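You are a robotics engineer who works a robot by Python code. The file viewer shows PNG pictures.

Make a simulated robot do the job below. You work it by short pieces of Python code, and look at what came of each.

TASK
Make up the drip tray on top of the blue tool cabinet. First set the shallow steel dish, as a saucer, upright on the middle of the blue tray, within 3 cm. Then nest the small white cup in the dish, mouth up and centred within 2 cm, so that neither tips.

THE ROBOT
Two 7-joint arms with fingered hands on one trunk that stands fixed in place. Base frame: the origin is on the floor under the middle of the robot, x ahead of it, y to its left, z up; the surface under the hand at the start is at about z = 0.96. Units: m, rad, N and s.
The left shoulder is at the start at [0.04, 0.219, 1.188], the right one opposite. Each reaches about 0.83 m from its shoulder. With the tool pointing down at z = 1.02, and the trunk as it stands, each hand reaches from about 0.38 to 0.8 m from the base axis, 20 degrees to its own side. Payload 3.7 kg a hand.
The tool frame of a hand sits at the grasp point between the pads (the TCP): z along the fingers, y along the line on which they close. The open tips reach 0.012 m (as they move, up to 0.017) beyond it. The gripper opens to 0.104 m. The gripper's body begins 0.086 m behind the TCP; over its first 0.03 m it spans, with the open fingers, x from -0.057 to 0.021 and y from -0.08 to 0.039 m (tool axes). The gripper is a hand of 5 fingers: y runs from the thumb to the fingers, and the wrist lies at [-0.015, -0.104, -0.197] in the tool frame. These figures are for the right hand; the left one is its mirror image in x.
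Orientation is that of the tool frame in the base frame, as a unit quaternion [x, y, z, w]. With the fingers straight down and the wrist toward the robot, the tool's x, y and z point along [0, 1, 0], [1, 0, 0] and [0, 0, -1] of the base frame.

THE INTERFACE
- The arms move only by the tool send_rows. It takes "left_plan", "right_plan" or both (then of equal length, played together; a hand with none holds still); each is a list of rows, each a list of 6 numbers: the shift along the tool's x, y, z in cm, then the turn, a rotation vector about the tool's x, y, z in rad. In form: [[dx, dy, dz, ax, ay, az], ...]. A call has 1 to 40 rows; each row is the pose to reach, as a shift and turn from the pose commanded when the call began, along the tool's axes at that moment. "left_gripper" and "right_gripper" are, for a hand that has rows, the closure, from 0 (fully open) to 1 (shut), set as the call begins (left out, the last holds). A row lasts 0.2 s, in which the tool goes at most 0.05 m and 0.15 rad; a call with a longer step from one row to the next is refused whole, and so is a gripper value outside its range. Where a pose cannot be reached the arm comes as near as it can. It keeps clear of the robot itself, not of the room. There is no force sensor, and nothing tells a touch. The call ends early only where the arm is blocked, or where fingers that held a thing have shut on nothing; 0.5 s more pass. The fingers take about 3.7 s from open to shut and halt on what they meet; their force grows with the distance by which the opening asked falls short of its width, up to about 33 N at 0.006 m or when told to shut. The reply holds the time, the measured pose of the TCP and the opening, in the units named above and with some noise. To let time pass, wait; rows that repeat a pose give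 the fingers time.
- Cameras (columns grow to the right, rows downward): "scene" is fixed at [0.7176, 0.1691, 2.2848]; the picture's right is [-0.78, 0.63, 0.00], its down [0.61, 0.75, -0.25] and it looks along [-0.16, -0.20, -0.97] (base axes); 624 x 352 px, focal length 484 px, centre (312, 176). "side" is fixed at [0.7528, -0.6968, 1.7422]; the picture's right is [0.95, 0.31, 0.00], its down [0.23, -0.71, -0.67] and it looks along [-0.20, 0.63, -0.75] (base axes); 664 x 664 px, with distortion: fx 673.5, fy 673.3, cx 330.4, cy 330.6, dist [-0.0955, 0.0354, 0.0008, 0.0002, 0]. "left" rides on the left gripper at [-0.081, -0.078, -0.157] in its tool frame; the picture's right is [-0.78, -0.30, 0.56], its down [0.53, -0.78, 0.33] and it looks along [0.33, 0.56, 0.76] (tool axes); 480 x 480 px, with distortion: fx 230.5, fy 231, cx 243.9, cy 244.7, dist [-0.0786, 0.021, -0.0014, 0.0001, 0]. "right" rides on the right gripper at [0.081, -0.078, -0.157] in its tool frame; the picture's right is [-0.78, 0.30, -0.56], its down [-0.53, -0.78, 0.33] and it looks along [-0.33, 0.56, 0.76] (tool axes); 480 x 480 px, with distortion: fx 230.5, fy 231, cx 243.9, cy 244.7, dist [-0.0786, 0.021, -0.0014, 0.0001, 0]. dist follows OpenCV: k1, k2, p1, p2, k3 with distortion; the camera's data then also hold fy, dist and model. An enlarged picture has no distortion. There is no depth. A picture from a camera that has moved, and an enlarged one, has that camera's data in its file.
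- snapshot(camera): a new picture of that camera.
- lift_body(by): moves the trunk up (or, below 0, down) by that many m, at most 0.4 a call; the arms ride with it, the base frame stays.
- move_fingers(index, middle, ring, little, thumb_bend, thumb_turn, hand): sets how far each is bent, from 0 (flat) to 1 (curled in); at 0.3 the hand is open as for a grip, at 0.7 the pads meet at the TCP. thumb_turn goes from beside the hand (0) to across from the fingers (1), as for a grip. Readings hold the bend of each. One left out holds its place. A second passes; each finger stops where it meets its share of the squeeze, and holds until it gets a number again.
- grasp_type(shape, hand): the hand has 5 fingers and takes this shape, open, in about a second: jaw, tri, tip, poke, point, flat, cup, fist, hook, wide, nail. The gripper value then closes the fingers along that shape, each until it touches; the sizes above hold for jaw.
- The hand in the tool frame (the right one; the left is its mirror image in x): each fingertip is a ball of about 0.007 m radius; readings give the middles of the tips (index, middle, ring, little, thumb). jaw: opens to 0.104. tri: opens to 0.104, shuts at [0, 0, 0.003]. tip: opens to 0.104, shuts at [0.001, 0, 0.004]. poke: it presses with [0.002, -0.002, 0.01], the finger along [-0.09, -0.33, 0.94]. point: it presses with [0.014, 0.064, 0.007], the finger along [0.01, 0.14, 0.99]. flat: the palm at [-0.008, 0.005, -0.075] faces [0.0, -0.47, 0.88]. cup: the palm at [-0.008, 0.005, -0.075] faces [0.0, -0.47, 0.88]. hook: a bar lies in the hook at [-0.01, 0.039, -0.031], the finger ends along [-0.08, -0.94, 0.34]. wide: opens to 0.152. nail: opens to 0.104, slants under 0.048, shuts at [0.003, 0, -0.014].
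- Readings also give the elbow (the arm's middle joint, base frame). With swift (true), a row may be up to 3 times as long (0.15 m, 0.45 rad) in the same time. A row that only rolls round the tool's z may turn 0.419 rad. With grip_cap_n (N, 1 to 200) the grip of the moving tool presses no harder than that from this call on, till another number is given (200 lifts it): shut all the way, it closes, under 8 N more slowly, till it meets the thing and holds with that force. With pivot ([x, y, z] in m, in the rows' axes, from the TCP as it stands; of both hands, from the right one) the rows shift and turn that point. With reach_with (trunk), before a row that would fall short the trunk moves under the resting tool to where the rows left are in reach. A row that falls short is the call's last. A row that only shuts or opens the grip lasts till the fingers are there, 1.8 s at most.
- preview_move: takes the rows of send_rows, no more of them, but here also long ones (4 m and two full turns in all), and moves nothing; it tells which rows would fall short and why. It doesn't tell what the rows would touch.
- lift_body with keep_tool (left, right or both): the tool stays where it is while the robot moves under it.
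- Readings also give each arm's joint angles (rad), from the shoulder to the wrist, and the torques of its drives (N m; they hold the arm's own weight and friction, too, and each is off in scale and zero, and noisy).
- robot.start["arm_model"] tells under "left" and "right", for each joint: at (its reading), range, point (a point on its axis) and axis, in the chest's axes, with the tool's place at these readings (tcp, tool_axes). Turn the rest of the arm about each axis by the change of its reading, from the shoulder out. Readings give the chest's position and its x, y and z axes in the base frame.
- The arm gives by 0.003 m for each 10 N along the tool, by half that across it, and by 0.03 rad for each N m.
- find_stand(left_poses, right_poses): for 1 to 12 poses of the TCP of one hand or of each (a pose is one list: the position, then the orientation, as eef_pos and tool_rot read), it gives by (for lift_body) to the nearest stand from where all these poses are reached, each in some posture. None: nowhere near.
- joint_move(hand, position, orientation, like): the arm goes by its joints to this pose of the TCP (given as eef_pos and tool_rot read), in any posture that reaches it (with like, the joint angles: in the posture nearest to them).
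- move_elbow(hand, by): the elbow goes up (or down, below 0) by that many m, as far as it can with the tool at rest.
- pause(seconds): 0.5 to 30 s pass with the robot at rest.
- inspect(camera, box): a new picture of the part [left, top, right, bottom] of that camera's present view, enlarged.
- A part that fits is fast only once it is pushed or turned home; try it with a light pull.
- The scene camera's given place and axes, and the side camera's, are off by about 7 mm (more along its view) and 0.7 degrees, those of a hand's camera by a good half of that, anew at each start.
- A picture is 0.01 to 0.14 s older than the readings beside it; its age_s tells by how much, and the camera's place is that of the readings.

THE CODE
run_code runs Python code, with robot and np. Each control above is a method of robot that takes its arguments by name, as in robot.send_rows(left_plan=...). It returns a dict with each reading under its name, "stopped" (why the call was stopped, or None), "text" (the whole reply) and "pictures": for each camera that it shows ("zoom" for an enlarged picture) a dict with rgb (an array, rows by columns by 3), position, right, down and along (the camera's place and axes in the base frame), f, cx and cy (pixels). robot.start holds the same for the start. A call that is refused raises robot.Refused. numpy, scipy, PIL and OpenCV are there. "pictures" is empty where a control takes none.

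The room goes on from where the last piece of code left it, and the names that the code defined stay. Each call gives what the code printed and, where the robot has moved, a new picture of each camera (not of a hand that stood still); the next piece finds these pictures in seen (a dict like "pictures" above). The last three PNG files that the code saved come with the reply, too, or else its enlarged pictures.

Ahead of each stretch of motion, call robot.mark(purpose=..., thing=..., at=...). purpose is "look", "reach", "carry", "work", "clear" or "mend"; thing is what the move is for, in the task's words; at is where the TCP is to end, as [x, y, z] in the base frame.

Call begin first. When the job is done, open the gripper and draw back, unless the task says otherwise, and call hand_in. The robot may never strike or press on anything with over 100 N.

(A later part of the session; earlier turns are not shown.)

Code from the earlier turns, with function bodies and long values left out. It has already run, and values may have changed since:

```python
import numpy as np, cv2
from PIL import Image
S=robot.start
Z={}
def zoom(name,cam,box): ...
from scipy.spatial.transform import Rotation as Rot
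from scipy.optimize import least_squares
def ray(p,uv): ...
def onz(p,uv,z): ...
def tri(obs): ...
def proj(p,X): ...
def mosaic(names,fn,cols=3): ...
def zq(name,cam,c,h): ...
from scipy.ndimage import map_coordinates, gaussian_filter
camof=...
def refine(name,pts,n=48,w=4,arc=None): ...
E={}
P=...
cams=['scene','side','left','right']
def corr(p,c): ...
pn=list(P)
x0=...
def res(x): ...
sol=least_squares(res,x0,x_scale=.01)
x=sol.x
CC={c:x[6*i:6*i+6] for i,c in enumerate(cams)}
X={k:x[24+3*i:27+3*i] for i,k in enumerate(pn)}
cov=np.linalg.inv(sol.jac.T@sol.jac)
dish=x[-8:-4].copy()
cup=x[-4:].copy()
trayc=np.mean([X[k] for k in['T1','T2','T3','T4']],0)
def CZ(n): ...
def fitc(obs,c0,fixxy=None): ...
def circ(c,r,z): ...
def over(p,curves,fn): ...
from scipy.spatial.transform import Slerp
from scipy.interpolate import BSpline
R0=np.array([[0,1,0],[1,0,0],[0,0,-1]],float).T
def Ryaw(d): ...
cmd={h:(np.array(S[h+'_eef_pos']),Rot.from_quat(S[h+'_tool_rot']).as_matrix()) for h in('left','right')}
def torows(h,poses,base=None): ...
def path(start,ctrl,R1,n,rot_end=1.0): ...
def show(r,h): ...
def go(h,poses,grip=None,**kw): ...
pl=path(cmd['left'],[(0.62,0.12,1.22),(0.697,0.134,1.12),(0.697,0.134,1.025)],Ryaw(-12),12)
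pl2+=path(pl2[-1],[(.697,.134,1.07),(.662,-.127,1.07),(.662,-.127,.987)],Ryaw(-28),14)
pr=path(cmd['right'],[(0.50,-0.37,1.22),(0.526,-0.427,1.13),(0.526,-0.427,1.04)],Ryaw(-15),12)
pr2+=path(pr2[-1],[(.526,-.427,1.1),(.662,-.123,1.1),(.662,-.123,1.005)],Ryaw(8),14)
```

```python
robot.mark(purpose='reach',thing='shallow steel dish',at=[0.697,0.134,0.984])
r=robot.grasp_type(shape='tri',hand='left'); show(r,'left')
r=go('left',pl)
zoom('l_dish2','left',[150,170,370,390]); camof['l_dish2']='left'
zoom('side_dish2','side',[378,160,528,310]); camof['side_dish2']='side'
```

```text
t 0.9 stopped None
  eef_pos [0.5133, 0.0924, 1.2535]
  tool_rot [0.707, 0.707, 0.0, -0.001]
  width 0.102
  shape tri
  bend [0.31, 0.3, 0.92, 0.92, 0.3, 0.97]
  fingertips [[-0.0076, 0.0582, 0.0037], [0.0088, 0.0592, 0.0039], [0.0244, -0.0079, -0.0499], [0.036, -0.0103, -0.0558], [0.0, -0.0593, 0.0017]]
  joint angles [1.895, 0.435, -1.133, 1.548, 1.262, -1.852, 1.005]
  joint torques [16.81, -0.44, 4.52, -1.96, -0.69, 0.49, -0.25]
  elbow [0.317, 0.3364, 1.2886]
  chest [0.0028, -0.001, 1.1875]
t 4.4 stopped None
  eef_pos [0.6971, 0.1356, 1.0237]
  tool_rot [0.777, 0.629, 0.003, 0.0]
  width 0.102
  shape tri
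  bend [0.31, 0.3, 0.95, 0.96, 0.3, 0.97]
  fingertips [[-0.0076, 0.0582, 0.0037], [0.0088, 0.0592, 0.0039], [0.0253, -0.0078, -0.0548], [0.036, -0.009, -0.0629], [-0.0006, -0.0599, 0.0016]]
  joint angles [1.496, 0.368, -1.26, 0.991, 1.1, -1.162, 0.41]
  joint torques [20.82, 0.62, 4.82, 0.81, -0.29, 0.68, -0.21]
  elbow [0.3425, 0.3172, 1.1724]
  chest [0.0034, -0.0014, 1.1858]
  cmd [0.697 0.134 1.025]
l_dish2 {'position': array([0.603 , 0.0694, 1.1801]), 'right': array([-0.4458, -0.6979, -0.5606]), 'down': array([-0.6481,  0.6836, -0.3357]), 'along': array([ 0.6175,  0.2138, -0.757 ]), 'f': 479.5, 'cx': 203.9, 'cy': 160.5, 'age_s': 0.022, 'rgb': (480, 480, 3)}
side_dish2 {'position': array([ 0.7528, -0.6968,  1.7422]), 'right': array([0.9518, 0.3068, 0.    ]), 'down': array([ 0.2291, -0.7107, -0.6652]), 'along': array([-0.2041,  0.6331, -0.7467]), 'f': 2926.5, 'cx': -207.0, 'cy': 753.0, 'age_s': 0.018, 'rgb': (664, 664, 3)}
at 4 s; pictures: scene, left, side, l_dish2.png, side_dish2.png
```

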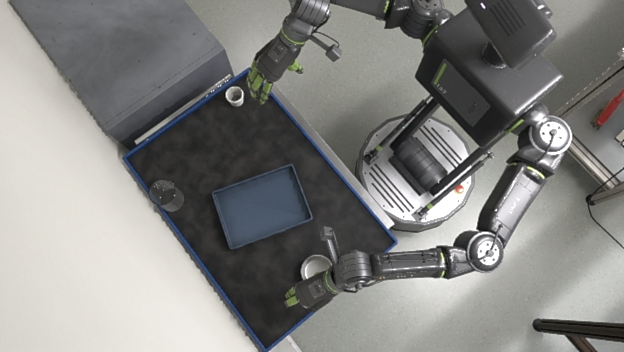

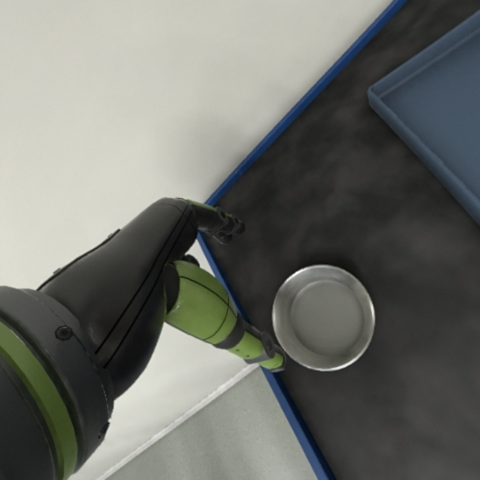

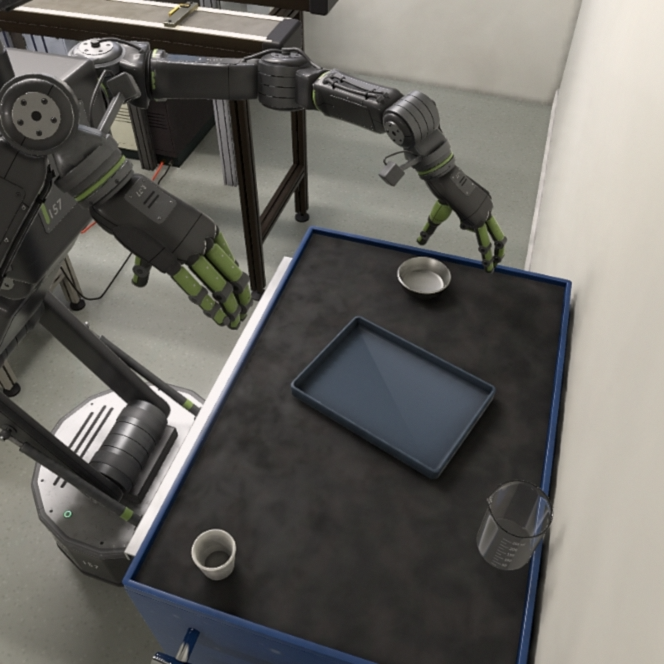

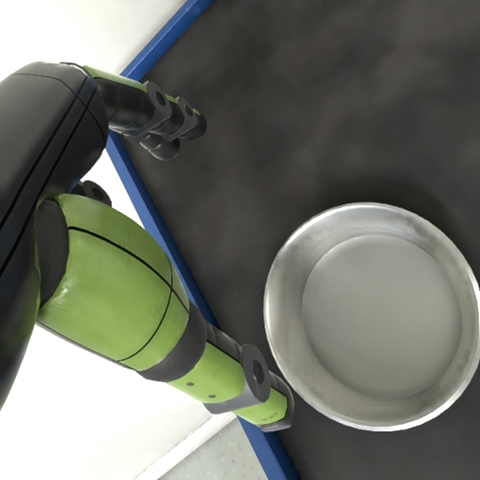

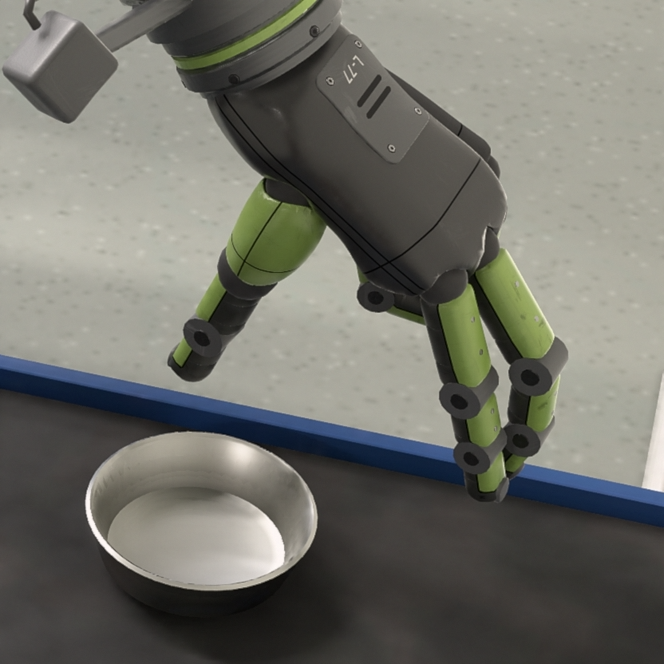

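```python
rl=r
zoom('l_dish3','left',[255,248,395,388]); camof['l_dish3']='left'
zoom('side_dish3','side',[369,221,479,331]); camof['side_dish3']='side'
zoom('sc_dish3','scene',[277,242,357,302]); camof['sc_dish3']='scene'
print(onz(CZ('side_dish2'),(201,511),dish[2]),onz(CZ('l_dish2'),(375,316),dish[2]))
```

```text
l_dish3 {'position': array([0.603 , 0.0694, 1.1801]), 'right': array([-0.4458, -0.6979, -0.5606]), 'down': array([-0.6481,  0.6836, -0.3357]), 'along': array([ 0.6175,  0.2138, -0.757 ]), 'f': 742.8, 'cx': -35.8, 'cy': -9.9, 'age_s': 0.022, 'rgb': (480, 480, 3)}
side_dish3 {'position': array([ 0.7528, -0.6968,  1.7422]), 'right': array([0.9518, 0.3068, 0.    ]), 'down': array([ 0.2291, -0.7107, -0.6652]), 'along': array([-0.2041,  0.6331, -0.7467]), 'f': 4026.8, 'cx': -231.1, 'cy': 660.9, 'age_s': 0.018, 'rgb': (664, 664, 3)}
sc_dish3 {'position': array([0.7176, 0.1691, 2.2848]), 'right': array([-0.7772,  0.6292,  0.    ]), 'down': array([ 0.6085,  0.7516, -0.2547]), 'along': array([-0.1603, -0.198 , -0.967 ]), 'f': 2836.9, 'cx': 282.7, 'cy': -387.2, 'age_s': 0.025, 'rgb': (352, 624, 3)}
[0.65482311 0.10651924 0.98724399] [0.64878363 0.10557232 0.98724399]
at 4 s; pictures: l_dish3.png, side_dish3.png, sc_dish3.png
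```

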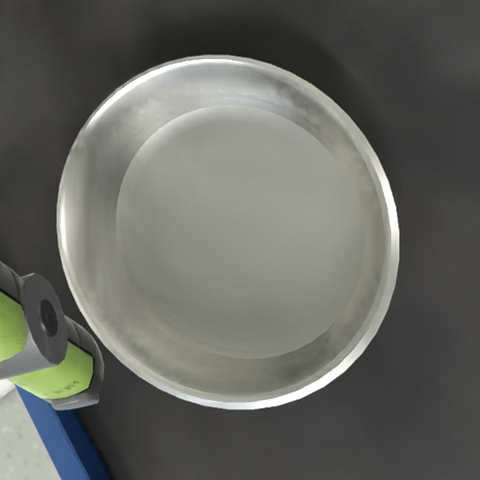

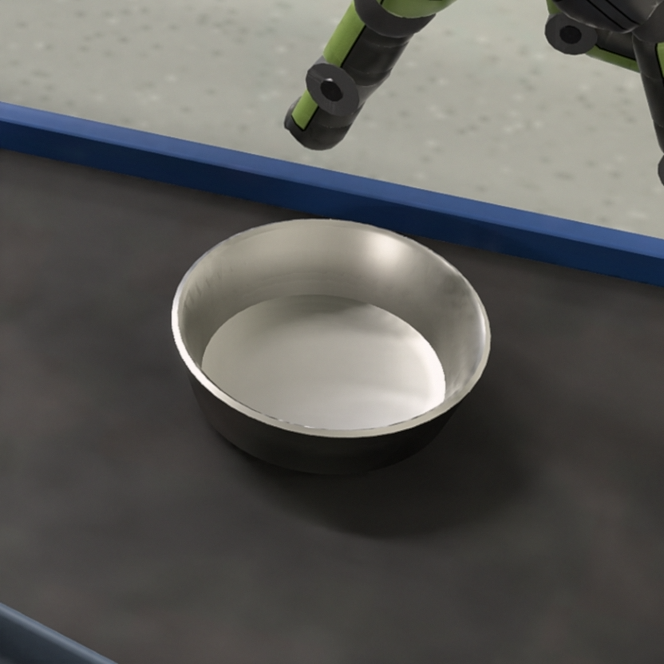

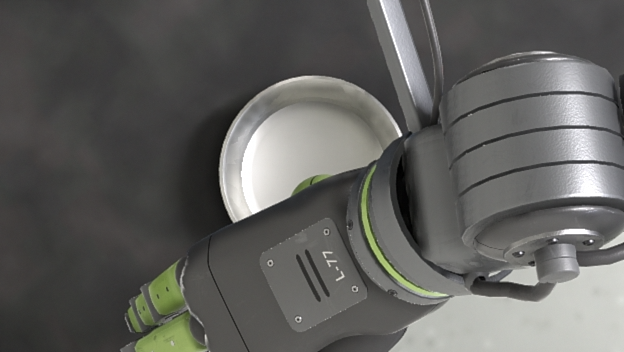

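```python
E['dishB']=[('side_dish3',refine('side_dish3',[(171,320),(205,252),(320,218),(430,251),(491,337),(455,405),(340,436),(225,402)])),
 ('l_dish3',refine('l_dish3',[(57,213),(100,104),(215,54),(340,110),(399,245),(355,361),(240,409),(115,350)])),
 ('sc_dish3',refine('sc_dish3',[(219,172),(245,105),(312,75),(370,94),(400,128),(229,217)],arc=lambda p:p[1]<125 or (p[0]<240 and p[1]<212)))]
print([len(p) for n,p in E['dishB']])
def tips(r,h):
    return np.array(r[h+'_eef_pos'])+np.array(r[h+'_fingertips'])@Rot.from_quat(r[h+'_tool_rot']).as_matrix().T
T=tips(rl,'left')
def overtips(p,T,fn,rad=.007):
    im=p['rgb'].copy()
    for t,uv in zip(T,proj(p,T)):
        cv2.circle(im,(int(round(uv[0])),int(round(uv[1]))),int(rad*p['f']/((t-p['position'])@p['along'])),(255,0,0),1)
    Image.fromarray(im).save(fn); print(proj(p,T).round(1))
overtips(CZ('side_dish2'),T,'o1.png'); overtips(CZ('l_dish2'),T,'o2.png'); overtips(CZ('side_hand'),tips(S,'right'),'o3.png')
for n,pts in E['dishB']:
    f=lambda v:[np.linalg.norm(onz(CZ(n),uv,v[2])[:2]-v[:2])-dish[3] for uv in pts]
    print(n,least_squares(f,[.65,.105,.987],x_scale=.01).x.round(4))
print(fitc(E['dishB'],[.65,.105,.987,.043]))
print(fitc([E['dishB'][0],E['dishB'][2]],[.65,.105,.987,.043]))
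```

```text
[48, 45, 23]
[[483.7 483.5]
 [502.5 457.7]
 [369.7 246.2]
 [381.1 210.7]
 [190.8 361.7]]
[[189.2 133.8]
 [162.6 151.2]
 [ 59.8 276.1]
 [ 16.8 291. ]
 [266.4 410.9]]
[[552.7 458.4]
 [527.8 508.7]
 [497.4 553. ]
 [452.6 543.7]
 [ 94.7 367.8]]
side_dish3 [0.6546 0.1071 0.9878]
l_dish3 [0.6557 0.1087 0.9837]
sc_dish3 [0.6551 0.1073 0.9905]
(array([0.6547, 0.1077, 0.9872, 0.0426]), np.float64(0.00055))
(array([0.6548, 0.107 , 0.9879, 0.0428]), np.float64(0.00013))
at 4 s; pictures: o1.png, o2.png, o3.png
```

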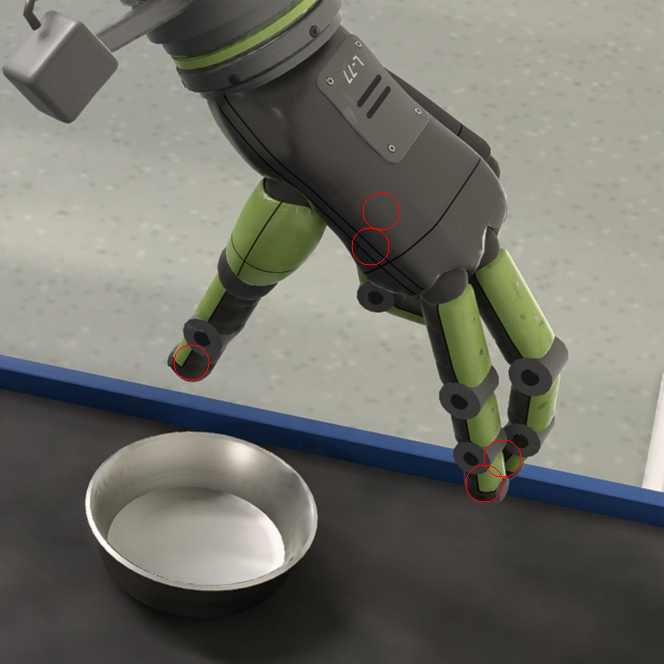

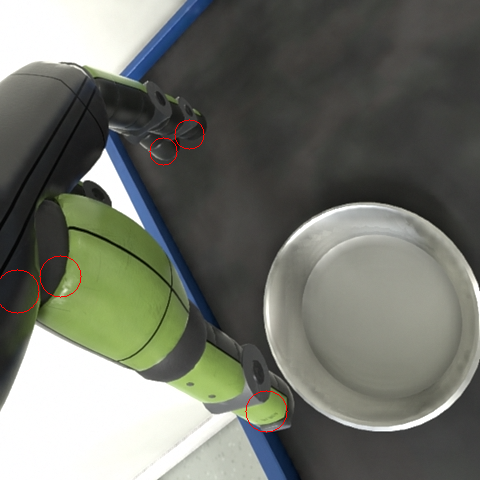

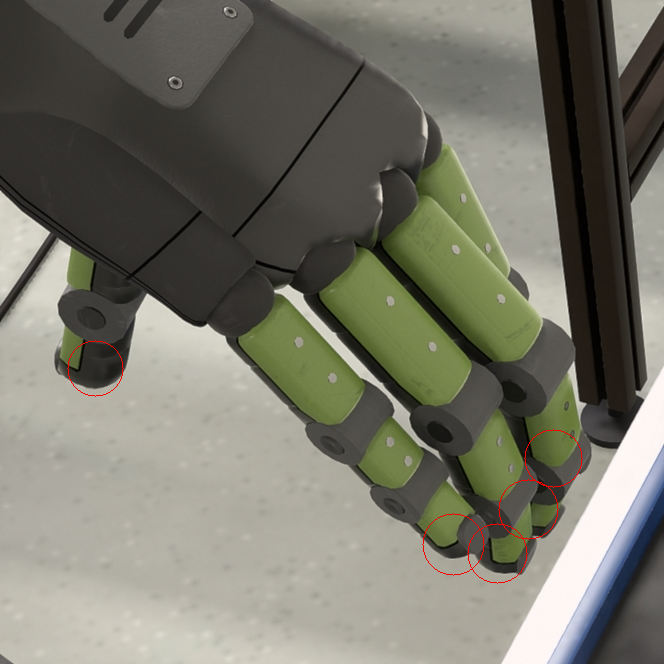

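```python
g=np.array([0.6545,0.1062,0.984])
robot.mark(purpose='reach',thing='shallow steel dish',at=list(map(float,g)))
p=path(cmd['left'],[(0.665,0.113,1.025),(g[0],g[1],1.024),(g[0],g[1],1.012),(g[0],g[1],1.0),g],Ryaw(-13),9)
print(np.array([q for q,_ in p]).round(4))
r=go('left',p)
zoom('l_dish4','left',[165,190,365,390]); camof['l_dish4']='left'
zoom('side_dish4','side',[369,211,479,321]); camof['side_dish4']='side'
```

```text
[[0.6937 0.1318 1.025 ]
 [0.6868 0.1273 1.025 ]
 [0.6773 0.1211 1.0249]
 [0.6663 0.1139 1.0245]
 [0.6557 0.107  1.0205]
 [0.6545 0.1062 1.0076]
 [0.6545 0.1062 0.9963]
 [0.6545 0.1062 0.988 ]
 [0.6545 0.1062 0.984 ]]
t 6.6 stopped None
  eef_pos [0.6549, 0.1058, 0.9853]
  tool_rot [0.782, 0.624, -0.001, 0.001]
  width 0.102
  shape tri
  bend [0.31, 0.3, 0.95, 0.96, 0.3, 0.97]
  fingertips [[-0.0076, 0.0582, 0.0037], [0.0088, 0.0592, 0.0039], [0.0253, -0.0078, -0.0548], [0.036, -0.009, -0.0629], [-0.0006, -0.0599, 0.0016]]
  joint angles [1.414, 0.436, -1.309, 1.248, 1.019, -1.159, 0.606]
  joint torques [19.24, 1.05, 5.12, 0.67, -0.54, 0.77, -0.2]
  elbow [0.3322, 0.3348, 1.1434]
  chest [0.0033, -0.0011, 1.1886]
  cmd [0.6545 0.1062 0.984 ]
l_dish4 {'position': array([0.5607, 0.0421, 1.1414]), 'right': array([-0.4627, -0.6921, -0.5541]), 'down': array([-0.6379,  0.6939, -0.3341]), 'along': array([ 0.6157,  0.1989, -0.7625]), 'f': 528.4, 'cx': 188.1, 'cy': 129.0, 'age_s': 0.027, 'rgb': (480, 480, 3)}
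side_dish4 {'position': array([ 0.7528, -0.6968,  1.7422]), 'right': array([0.9518, 0.3068, 0.    ]), 'down': array([ 0.2291, -0.7107, -0.6652]), 'along': array([-0.2041,  0.6331, -0.7467]), 'f': 4023.7, 'cx': -231.0, 'cy': 720.9, 'age_s': 0.023, 'rgb': (664, 664, 3)}
at 7 s; pictures: scene, left, side, l_dish4.png, side_dish4.png
```

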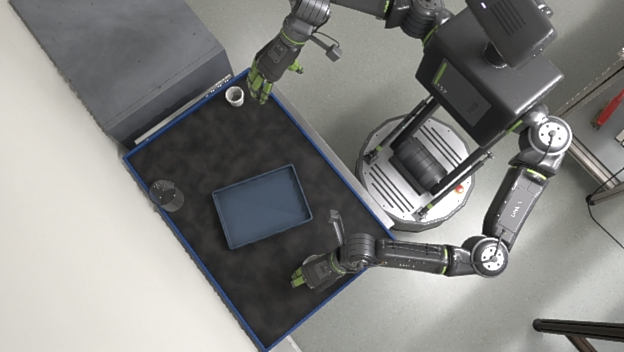

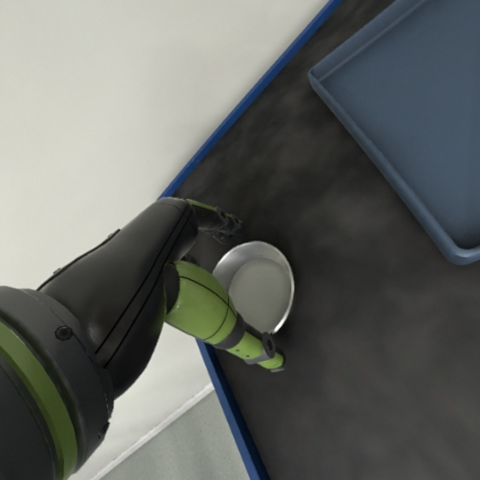

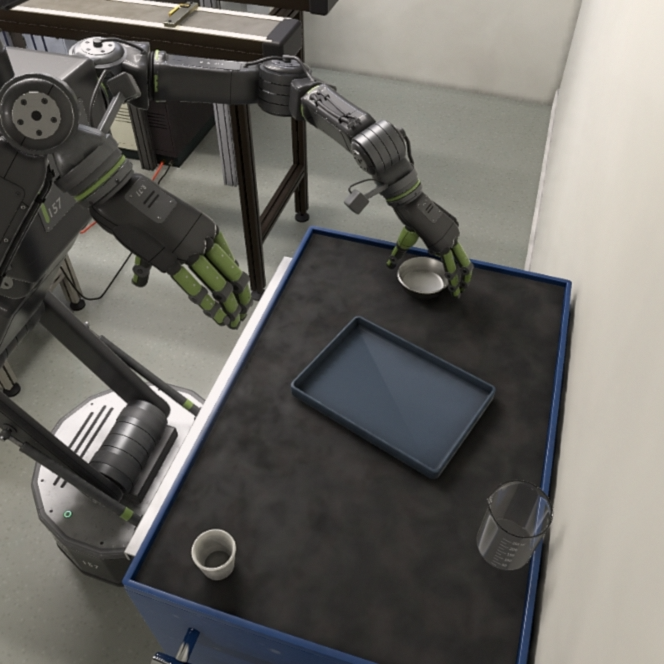

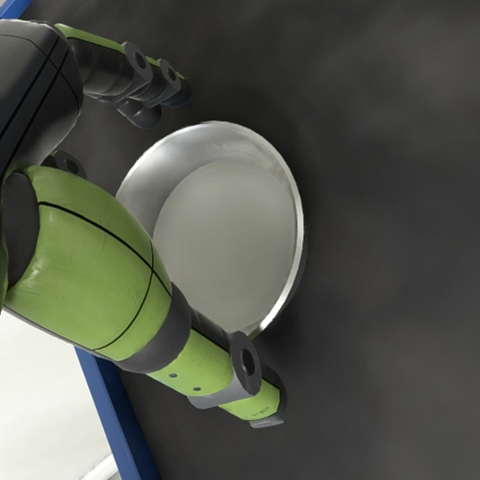

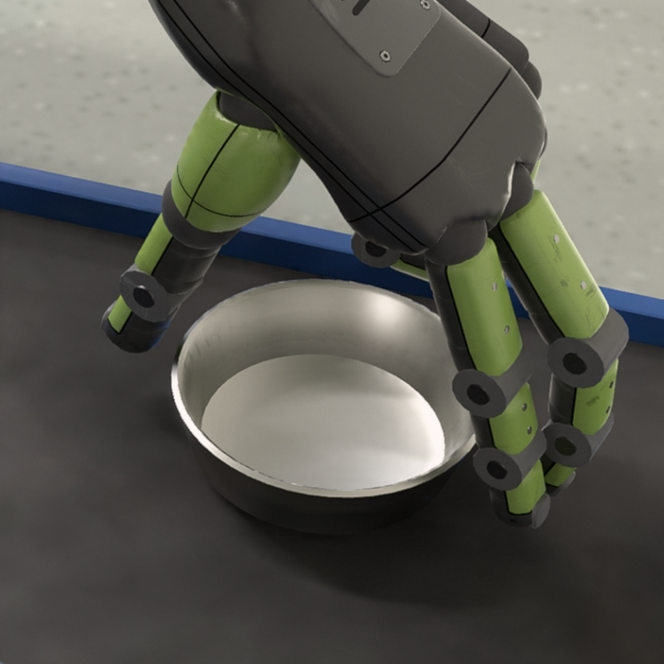

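```python
rl4=r
def intool(r,h,Xw): return Rot.from_quat(r[h+'_tool_rot']).as_matrix().T@(np.array(Xw)-r[h+'_eef_pos'])
pts=refine('l_dish4',[(117,195),(145,152),(210,121),(270,145),(304,218),(295,275),(268,322)],arc=lambda p:p[1]<190 or (p[0]>270 and p[1]<320))
def fitfix(p,pts,R,c0):
    f=lambda v:[np.linalg.norm(onz(p,uv,v[2])[:2]-v[:2])-R for uv in pts]
    return least_squares(f,c0,x_scale=.01).x
c=fitfix(CZ('l_dish4'),pts,dish[3],[.65,.105,.987]); print(len(pts),c.round(4),intool(r,'left',c).round(4))
print(intool(r,'left',[.6548,.107,.9875]).round(4))
overtips(CZ('side_dish4'),tips(r,'left'),'o1.png')
```

```text
27 [0.6547 0.1076 0.9832] [ 0.0017 -0.0006  0.0021]
[ 0.0011 -0.0004 -0.0022]
[[514.9 499.4]
 [542.8 463.9]
 [364.6 177. ]
 [380.9 129.2]
 [129.5 324.6]]
at 7 s; pictures: o1.png
```

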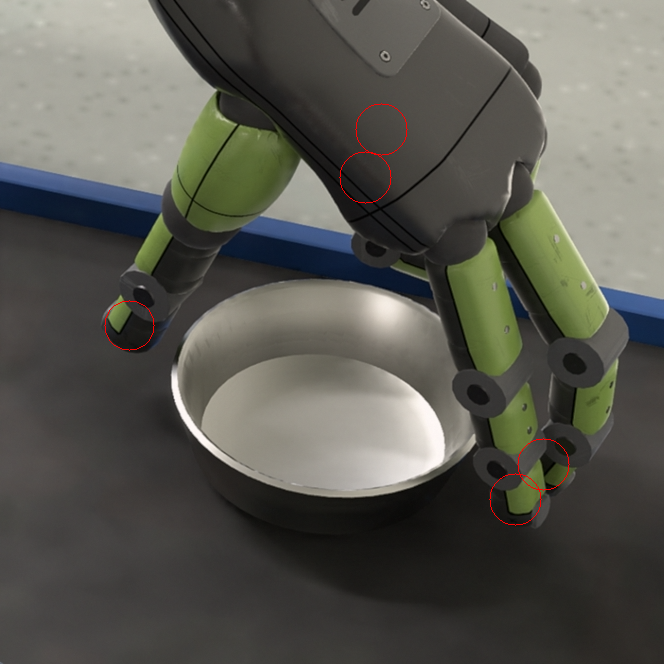

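```python
g2=g+[0,0.001,-0.0045]
robot.mark(purpose='reach',thing='shallow steel dish',at=list(map(float,g2)))
r=go('left',[(g2,Ryaw(-13))]*3,grip=1.0,grip_cap_n=10)
zoom('l_dish5','left',[165,190,365,390]); camof['l_dish5']='left'
zoom('side_dish5','side',[369,211,479,321]); camof['side_dish5']='side'
```

```text
t 7.7 stopped None
  eef_pos [0.6536, 0.1078, 0.9787]
  tool_rot [0.782, 0.624, -0.001, 0.001]
  width 0.0757
  shape tri
  bend [0.41, 0.41, 0.95, 0.96, 0.41, 0.98]
  fingertips [[-0.009, 0.0438, 0.0042], [0.008, 0.0447, 0.0036], [0.0253, -0.0078, -0.0548], [0.036, -0.009, -0.0629], [-0.0005, -0.0475, 0.0036]]
  joint angles [1.401, 0.443, -1.311, 1.257, 1.011, -1.152, 0.611]
  joint torques [20.01, 0.02, 5.57, 0.42, -0.48, 0.68, -0.2]
  elbow [0.332, 0.3364, 1.1444]
  chest [0.0034, -0.0012, 1.1885]
  cmd [0.6545 0.1072 0.9795]
l_dish5 {'position': array([0.5604, 0.0451, 1.1362]), 'right': array([-0.4611, -0.6916, -0.5559]), 'down': array([-0.6381,  0.6938, -0.3338]), 'along': array([ 0.6165,  0.2008, -0.7613]), 'f': 528.4, 'cx': 188.1, 'cy': 129.0, 'age_s': 0.046, 'rgb': (480, 480, 3)}
side_dish5 {'position': array([ 0.7528, -0.6968,  1.7422]), 'right': array([0.9518, 0.3068, 0.    ]), 'down': array([ 0.2291, -0.7107, -0.6652]), 'along': array([-0.2041,  0.6331, -0.7467]), 'f': 4023.7, 'cx': -231.0, 'cy': 720.9, 'age_s': 0.042, 'rgb': (664, 664, 3)}
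at 8 s; pictures: scene, left, side, l_dish5.png, side_dish5.png
```

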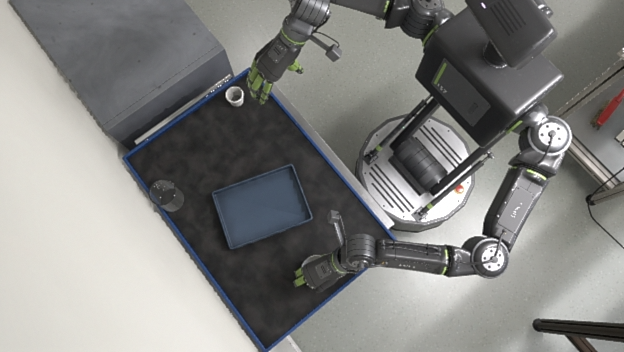

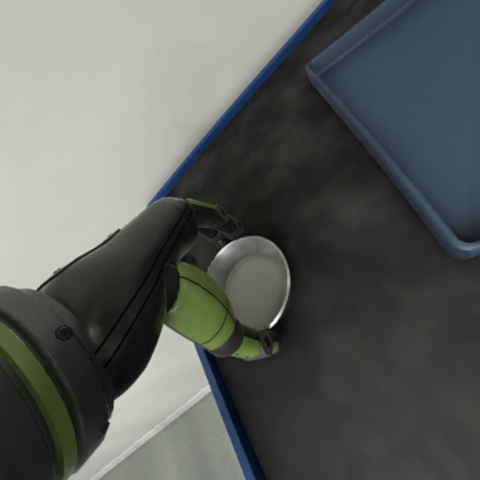

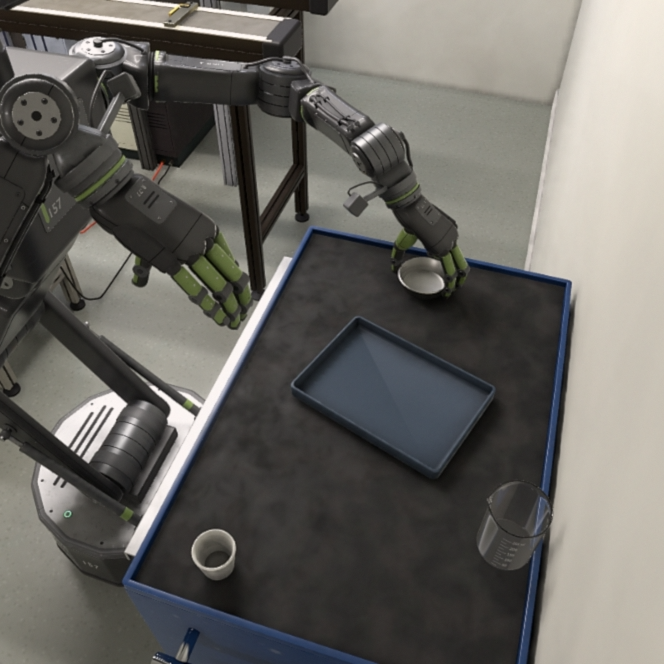

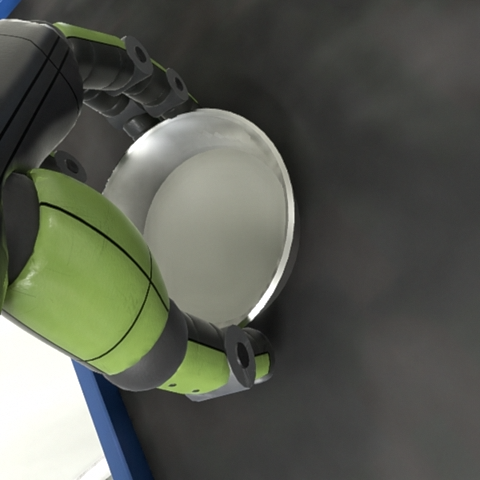

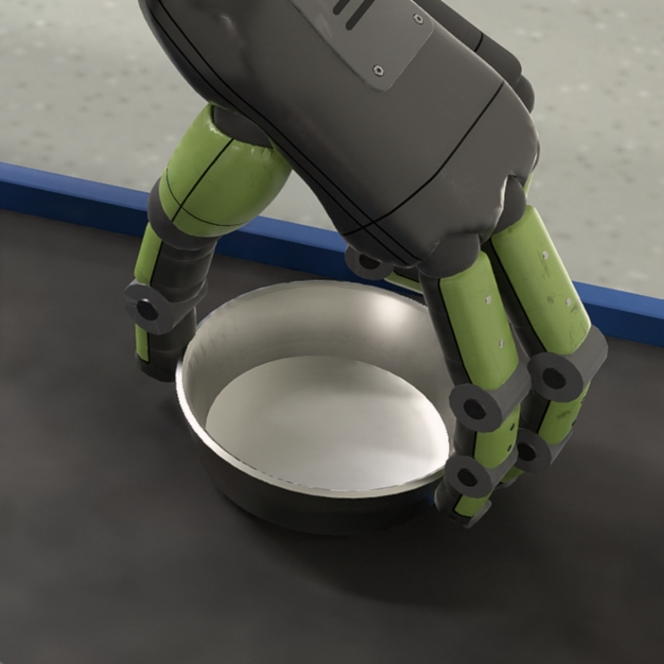

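```python
rl5=r
tp=np.array([0.6612,-0.1253,0.983])
robot.mark(purpose='carry',thing='shallow steel dish',at=list(map(float,tp)))
p=path(cmd['left'],[(g2[0],g2[1],1.02),(g2[0],g2[1]-0.005,1.065),(tp[0],tp[1]+0.01,1.07),(tp[0],tp[1],1.035),(tp[0],tp[1],1.01)],Ryaw(-26),15)
print(np.array([q for q,_ in p]).round(4))
r=go('left',p)
zoom('l_dish6','left',[165,190,365,390]); camof['l_dish6']='left'
zoom('side_tray6','side',[275,280,510,515]); camof['side_tray6']='side'
```

```text
[[ 0.6545  0.1072  0.9861]
 [ 0.6545  0.1068  0.999 ]
 [ 0.6546  0.1046  1.0171]
 [ 0.6548  0.0954  1.0374]
 [ 0.6554  0.0743  1.052 ]
 [ 0.6562  0.0471  1.0595]
 [ 0.6571  0.0176  1.0635]
 [ 0.658  -0.0126  1.0652]
 [ 0.6589 -0.0423  1.0648]
 [ 0.6598 -0.0705  1.0623]
 [ 0.6605 -0.0957  1.0566]
 [ 0.661  -0.1149  1.0452]
 [ 0.6612 -0.1234  1.0294]
 [ 0.6612 -0.1252  1.0166]
 [ 0.6612 -0.1253  1.01  ]]
t 11.8 stopped None
  eef_pos [0.6613, -0.1264, 1.0085]
  tool_rot [0.848, 0.529, 0.002, -0.001]
  width 0.0722
  shape tri
  bend [0.42, 0.41, 1.0, 1.0, 0.42, 0.99]
  fingertips [[-0.0082, 0.042, 0.0042], [0.0092, 0.0441, 0.0043], [0.0244, -0.005, -0.0644], [0.0367, -0.0066, -0.0697], [0.0003, -0.0463, 0.002]]
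  joint angles [1.569, -0.258, -1.421, 0.492, 1.227, -1.023, 0.342]
  joint torques [20.56, 0.15, 2.47, -0.12, -0.32, 0.81, -0.18]
  elbow [0.3414, 0.1205, 1.1915]
  chest [0.0037, -0.0024, 1.1872]
  cmd [ 0.6612 -0.1253  1.01  ]
l_dish6 {'position': array([ 0.555 , -0.1663,  1.1655]), 'right': array([-0.606 , -0.5642, -0.5608]), 'down': array([-0.4612,  0.8236, -0.3302]), 'along': array([ 0.6482,  0.0586, -0.7592]), 'f': 528.4, 'cx': 188.1, 'cy': 129.0, 'age_s': 0.023, 'rgb': (480, 480, 3)}
side_tray6 {'position': array([ 0.7528, -0.6968,  1.7422]), 'right': array([0.9518, 0.3068, 0.    ]), 'down': array([ 0.2291, -0.7107, -0.6652]), 'along': array([-0.2041,  0.6331, -0.7467]), 'f': 1880.4, 'cx': 155.8, 'cy': 142.3, 'age_s': 0.019, 'rgb': (664, 664, 3)}
at 12 s; pictures: scene, left, side, l_dish6.png, side_tray6.png
```

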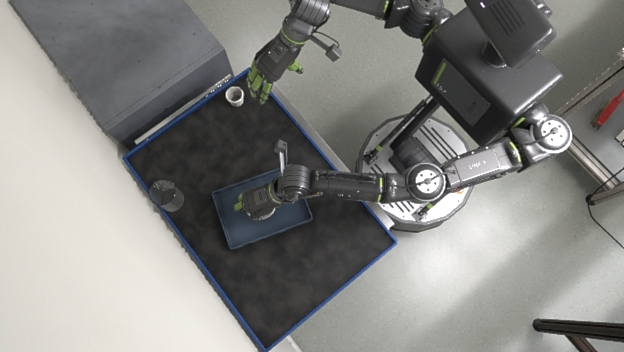

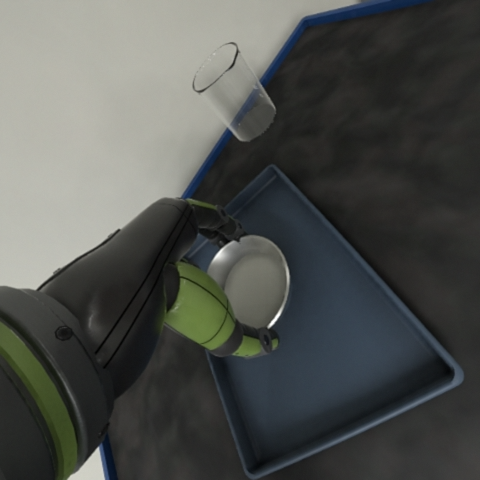

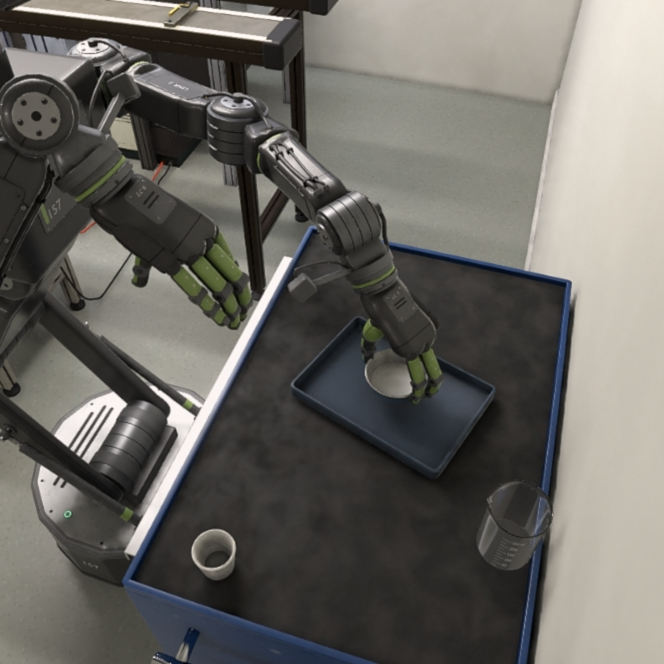

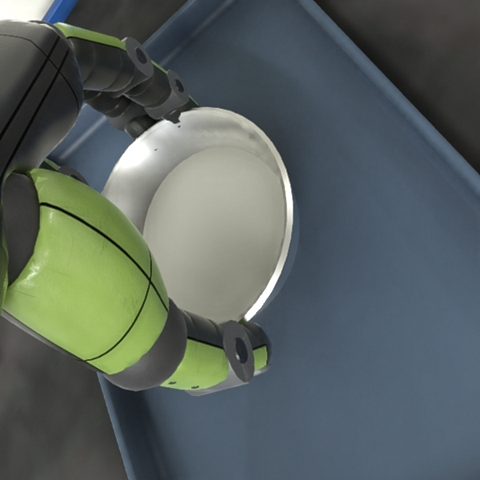

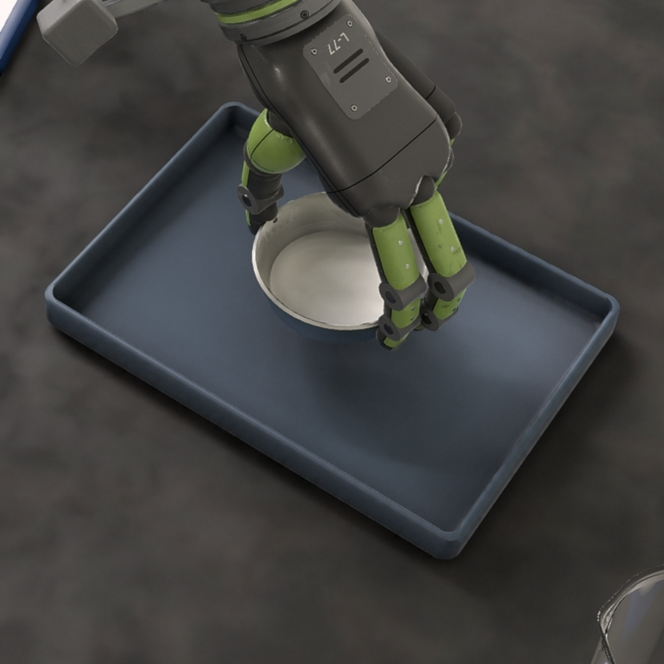

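```python
tp2=np.array([0.6612,-0.1253,0.9815])
robot.mark(purpose='carry',thing='shallow steel dish',at=list(map(float,tp2)))
r=go('left',path(cmd['left'],[tp2],Ryaw(-26),5))
zoom('l_dish7','left',[165,190,365,390]); camof['l_dish7']='left'
zoom('side_dish7','side',[337,325,447,435]); camof['side_dish7']='side'
```

```text
t 13.5 stopped None
  eef_pos [0.6608, -0.1265, 0.9801]
  tool_rot [0.848, 0.529, 0.003, 0.0]
  width 0.0722
  shape tri
  bend [0.42, 0.42, 1.0, 1.0, 0.43, 0.99]
  fingertips [[-0.0082, 0.042, 0.0042], [0.0098, 0.0444, 0.004], [0.0244, -0.0047, -0.0657], [0.0367, -0.0066, -0.0697], [0.0004, -0.0453, 0.0027]]
  joint angles [1.52, -0.258, -1.431, 0.497, 1.197, -0.983, 0.354]
  joint torques [18.73, -1.29, 2.57, -0.11, -0.08, 0.75, -0.27]
  elbow [0.3426, 0.1187, 1.1761]
  chest [0.0033, -0.0022, 1.1872]
  cmd [ 0.6612 -0.1253  0.9815]
l_dish7 {'position': array([ 0.5547, -0.166 ,  1.1377]), 'right': array([-0.6072, -0.563 , -0.5606]), 'down': array([-0.4597,  0.8244, -0.3302]), 'along': array([ 0.648 ,  0.0573, -0.7594]), 'f': 528.4, 'cx': 188.1, 'cy': 129.0, 'age_s': 0.044, 'rgb': (480, 480, 3)}
side_dish7 {'position': array([ 0.7528, -0.6968,  1.7422]), 'right': array([0.9518, 0.3068, 0.    ]), 'down': array([ 0.2291, -0.7107, -0.6652]), 'along': array([-0.2041,  0.6331, -0.7467]), 'f': 4045.1, 'cx': -39.9, 'cy': 33.7, 'age_s': 0.039, 'rgb': (664, 664, 3)}
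at 14 s; pictures: scene, left, side, l_dish7.png, side_dish7.png
```

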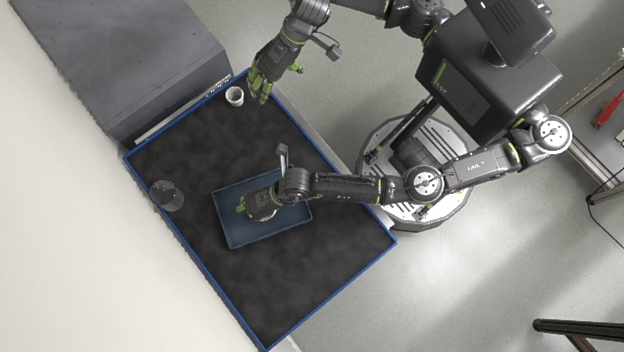

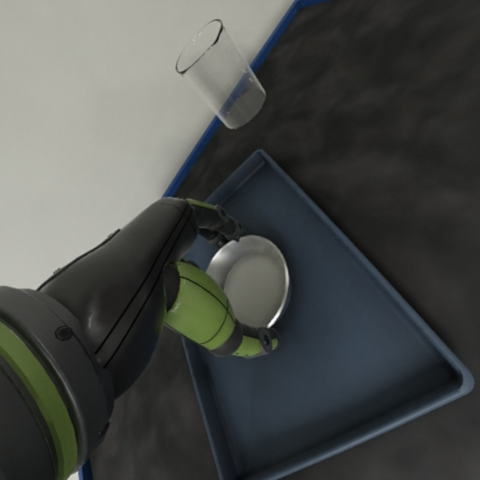

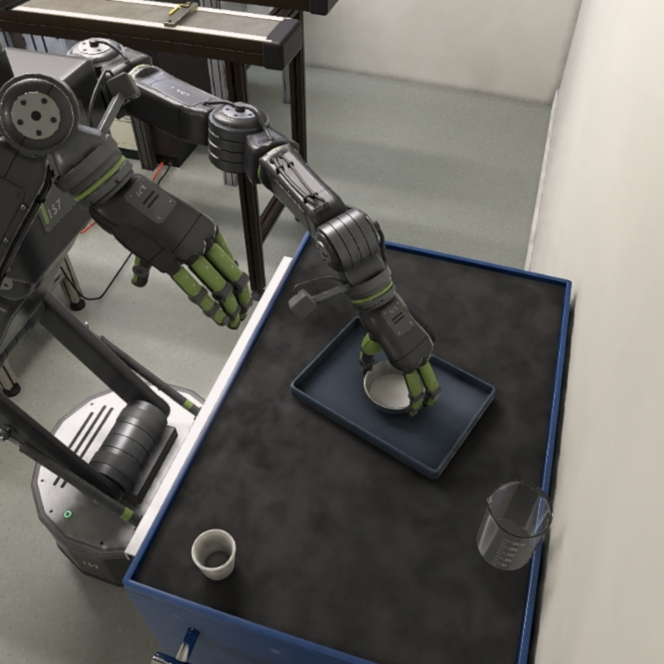

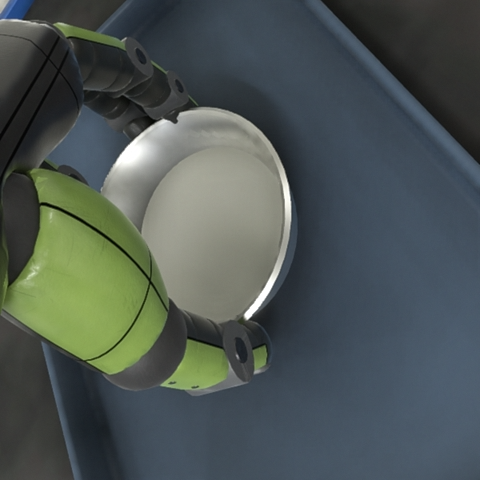

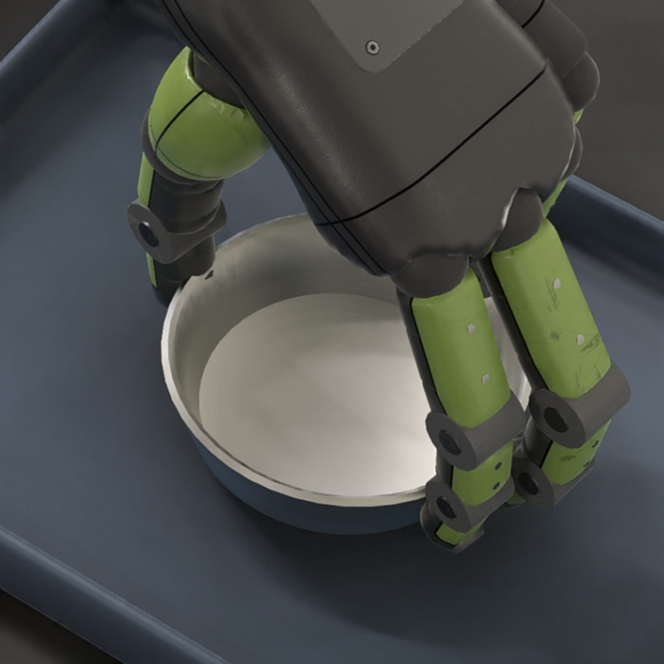

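```python
home=np.array([0.54,0.16,1.17])
robot.mark(purpose='clear',thing='shallow steel dish',at=list(map(float,home)))
r=go('left',[cmd['left']],grip=0.0)
if r['left_width']>0.097:
    p=path(cmd['left'],[(tp2[0],tp2[1],1.03),(tp2[0],tp2[1],1.08),(0.62,-0.04,1.15),home],Ryaw(-5),13)
    r=go('left',p)
    zoom('side_dish8','side',[337,330,447,440]); camof['side_dish8']='side'
    zoom('sc_tray8','scene',[195,150,335,260]); camof['sc_tray8']='scene'
    zoom('side_cup8','side',[158,500,268,610]); camof['side_cup8']='side'
```

```text
t 15.0 stopped None
  eef_pos [0.6601, -0.1254, 0.9794]
  tool_rot [0.848, 0.529, 0.002, -0.001]
  width 0.1031
  shape tri
  bend [0.31, 0.3, 0.96, 0.96, 0.3, 0.97]
  fingertips [[-0.0101, 0.057, 0.0042], [0.0091, 0.0591, 0.0046], [0.0246, -0.0057, -0.0574], [0.0357, -0.0086, -0.0623], [-0.0003, -0.0599, 0.0012]]
  joint angles [1.517, -0.253, -1.433, 0.504, 1.196, -0.983, 0.36]
  joint torques [20.5, -0.17, 2.55, 0.02, -0.28, 0.78, -0.24]
  elbow [0.3444, 0.1179, 1.1734]
  chest [0.0036, -0.0025, 1.1872]
  cmd [ 0.6612 -0.1253  0.9815]
t 18.6 stopped None
  eef_pos [0.5403, 0.1598, 1.1706]
  tool_rot [0.737, 0.675, 0.002, 0.002]
  width 0.1031
  shape tri
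  bend [0.31, 0.3, 0.95, 0.96, 0.3, 0.97]
  fingertips [[-0.0087, 0.0584, 0.0032], [0.0091, 0.0591, 0.0046], [0.0247, -0.0072, -0.0566], [0.0357, -0.0086, -0.0623], [0.0003, -0.0599, 0.0017]]
  joint angles [1.868, 0.719, -1.388, 1.698, 1.332, -1.506, 0.887]
  joint torques [15.92, -1.35, 5.54, -2.36, -0.7, 0.6, -0.22]
  elbow [0.2795, 0.4131, 1.2637]
  chest [0.0029, -0.0004, 1.1878]
  cmd [0.54 0.16 1.17]
side_dish8 {'position': array([ 0.7528, -0.6968,  1.7422]), 'right': array([0.9518, 0.3068, 0.    ]), 'down': array([ 0.2291, -0.7107, -0.6652]), 'along': array([-0.2041,  0.6331, -0.7467]), 'f': 4045.1, 'cx': -39.9, 'cy': 3.4, 'age_s': 0.018, 'rgb': (664, 664, 3)}
sc_tray8 {'position': array([0.7176, 0.1691, 2.2848]), 'right': array([-0.7772,  0.6292,  0.    ]), 'down': array([ 0.6085,  0.7516, -0.2547]), 'along': array([-0.1603, -0.198 , -0.967 ]), 'f': 1547.4, 'cx': 462.4, 'cy': 83.2, 'age_s': 0.026, 'rgb': (352, 624, 3)}
side_cup8 {'position': array([ 0.7528, -0.6968,  1.7422]), 'right': array([0.9518, 0.3068, 0.    ]), 'down': array([ 0.2291, -0.7107, -0.6652]), 'along': array([-0.2041,  0.6331, -0.7467]), 'f': 3897.1, 'cx': 1023.1, 'cy': -986.8, 'age_s': 0.018, 'rgb': (664, 664, 3)}
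at 19 s; pictures: scene, left, side, side_dish8.png, sc_tray8.png, side_cup8.png
```

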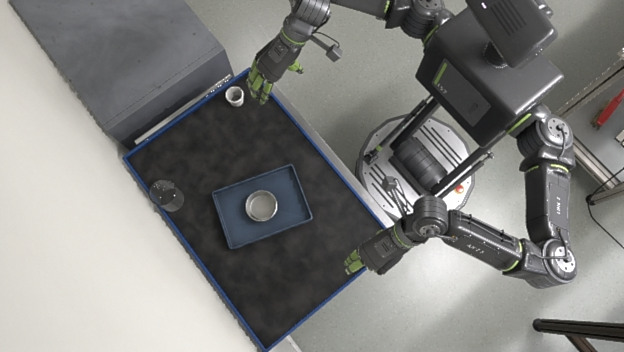

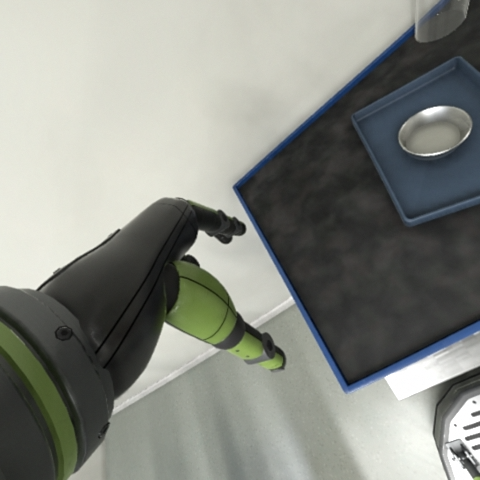

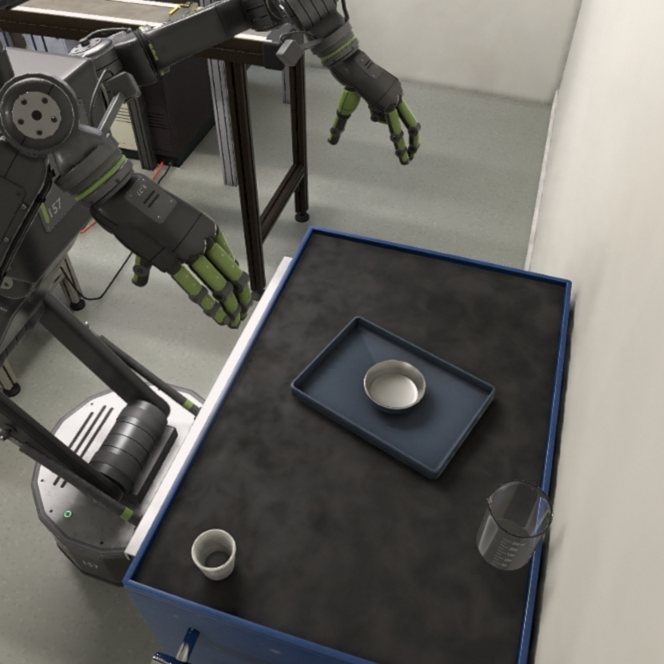

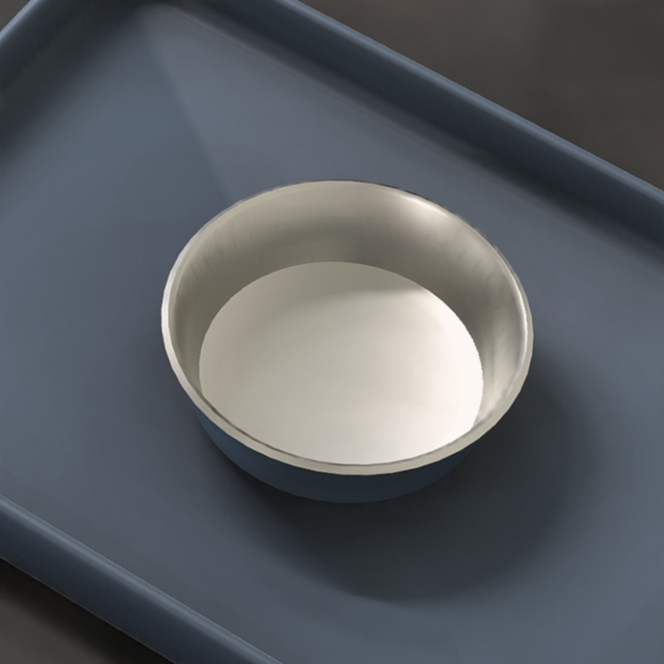

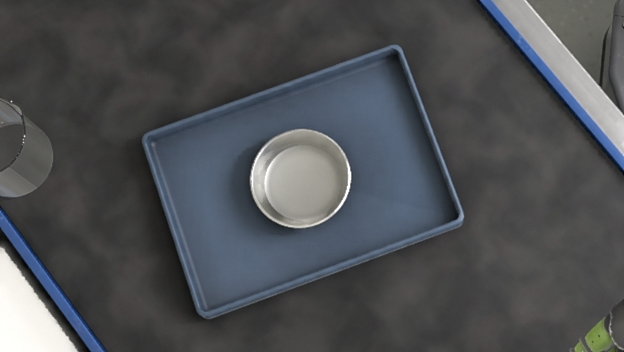

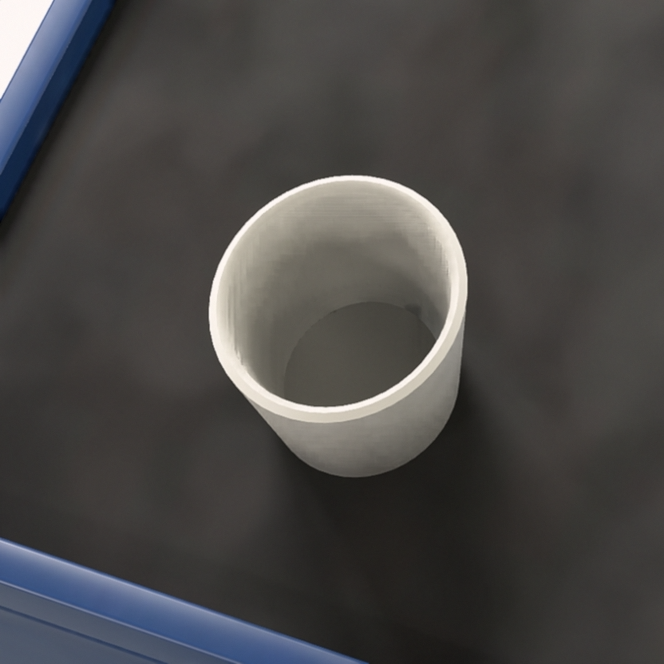

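```python
E['dishC']=[('side_dish8',refine('side_dish8',[(161,318),(200,230),(335,180),(460,217),(534,335),(485,433),(355,475),(220,428)])),
 ('sc_tray8',refine('sc_tray8',[(250,178),(301,129),(351,178),(301,228),(265,143),(336,213)],w=3))]
dishC,_=fitc(E['dishC'],[.66,-.125,.99,.043]); print(dishC,_,'offset from tray middle',(dishC[:2]-trayc[:2]).round(4))
gc=np.array([0.5258,-0.4290,0.999])
robot.mark(purpose='reach',thing='small white cup',at=list(map(float,gc)))
r=robot.grasp_type(shape='tri',hand='right')
pr=path(cmd['right'],[(0.50,-0.37,1.21),(gc[0],gc[1],1.13),(gc[0],gc[1],1.04)],Ryaw(-15),12)
r=go('right',pr,grip=0.2)
zoom('r_cup2','right',[115,190,315,390]); camof['r_cup2']='right'
zoom('side_cup9','side',[130,460,290,620]); camof['side_cup9']='side'
```

```text
[ 0.6629 -0.1256  0.9919  0.0427] 0.00023 offset from tray middle [ 0.0012 -0.0003]
t 23.1 stopped None
  eef_pos [0.5243, -0.4302, 1.0431]
  tool_rot [0.794, 0.608, -0.001, 0.001]
  width 0.085
  shape tri
  bend [0.38, 0.38, 0.95, 0.96, 0.37, 0.98]
  fingertips [[0.0092, 0.0477, 0.0045], [-0.0092, 0.0491, 0.0041], [-0.0251, -0.0068, -0.0552], [-0.0367, -0.0082, -0.0628], [0.0005, -0.0505, 0.004]]
  joint angles [1.408, 1.278, -1.199, 1.723, -2.002, 1.29, -2.431]
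  joint torques [9.42, 1.18, 7.39, 0.35, -0.27, -0.62, 0.02]
  elbow [0.1488, -0.5198, 1.178]
  chest [0.0026, -0.0023, 1.1856]
  cmd [ 0.5258 -0.429   1.04  ]
r_cup2 {'position': array([ 0.47  , -0.3287,  1.1997]), 'right': array([ 0.0832, -0.8253,  0.5586]), 'down': array([-0.888 , -0.3159, -0.3344]), 'along': array([ 0.4524, -0.4682, -0.759 ]), 'f': 527.9, 'cx': 310.9, 'cy': 128.7, 'age_s': 0.028, 'rgb': (480, 480, 3)}
side_cup9 {'position': array([ 0.7528, -0.6968,  1.7422]), 'right': array([0.9518, 0.3068, 0.    ]), 'down': array([ 0.2291, -0.7107, -0.6652]), 'along': array([-0.2041,  0.6331, -0.7467]), 'f': 2685.8, 'cx': 822.2, 'cy': -518.1, 'age_s': 0.039, 'rgb': (664, 664, 3)}
at 23 s; pictures: scene, right, side, r_cup2.png, side_cup9.png
```

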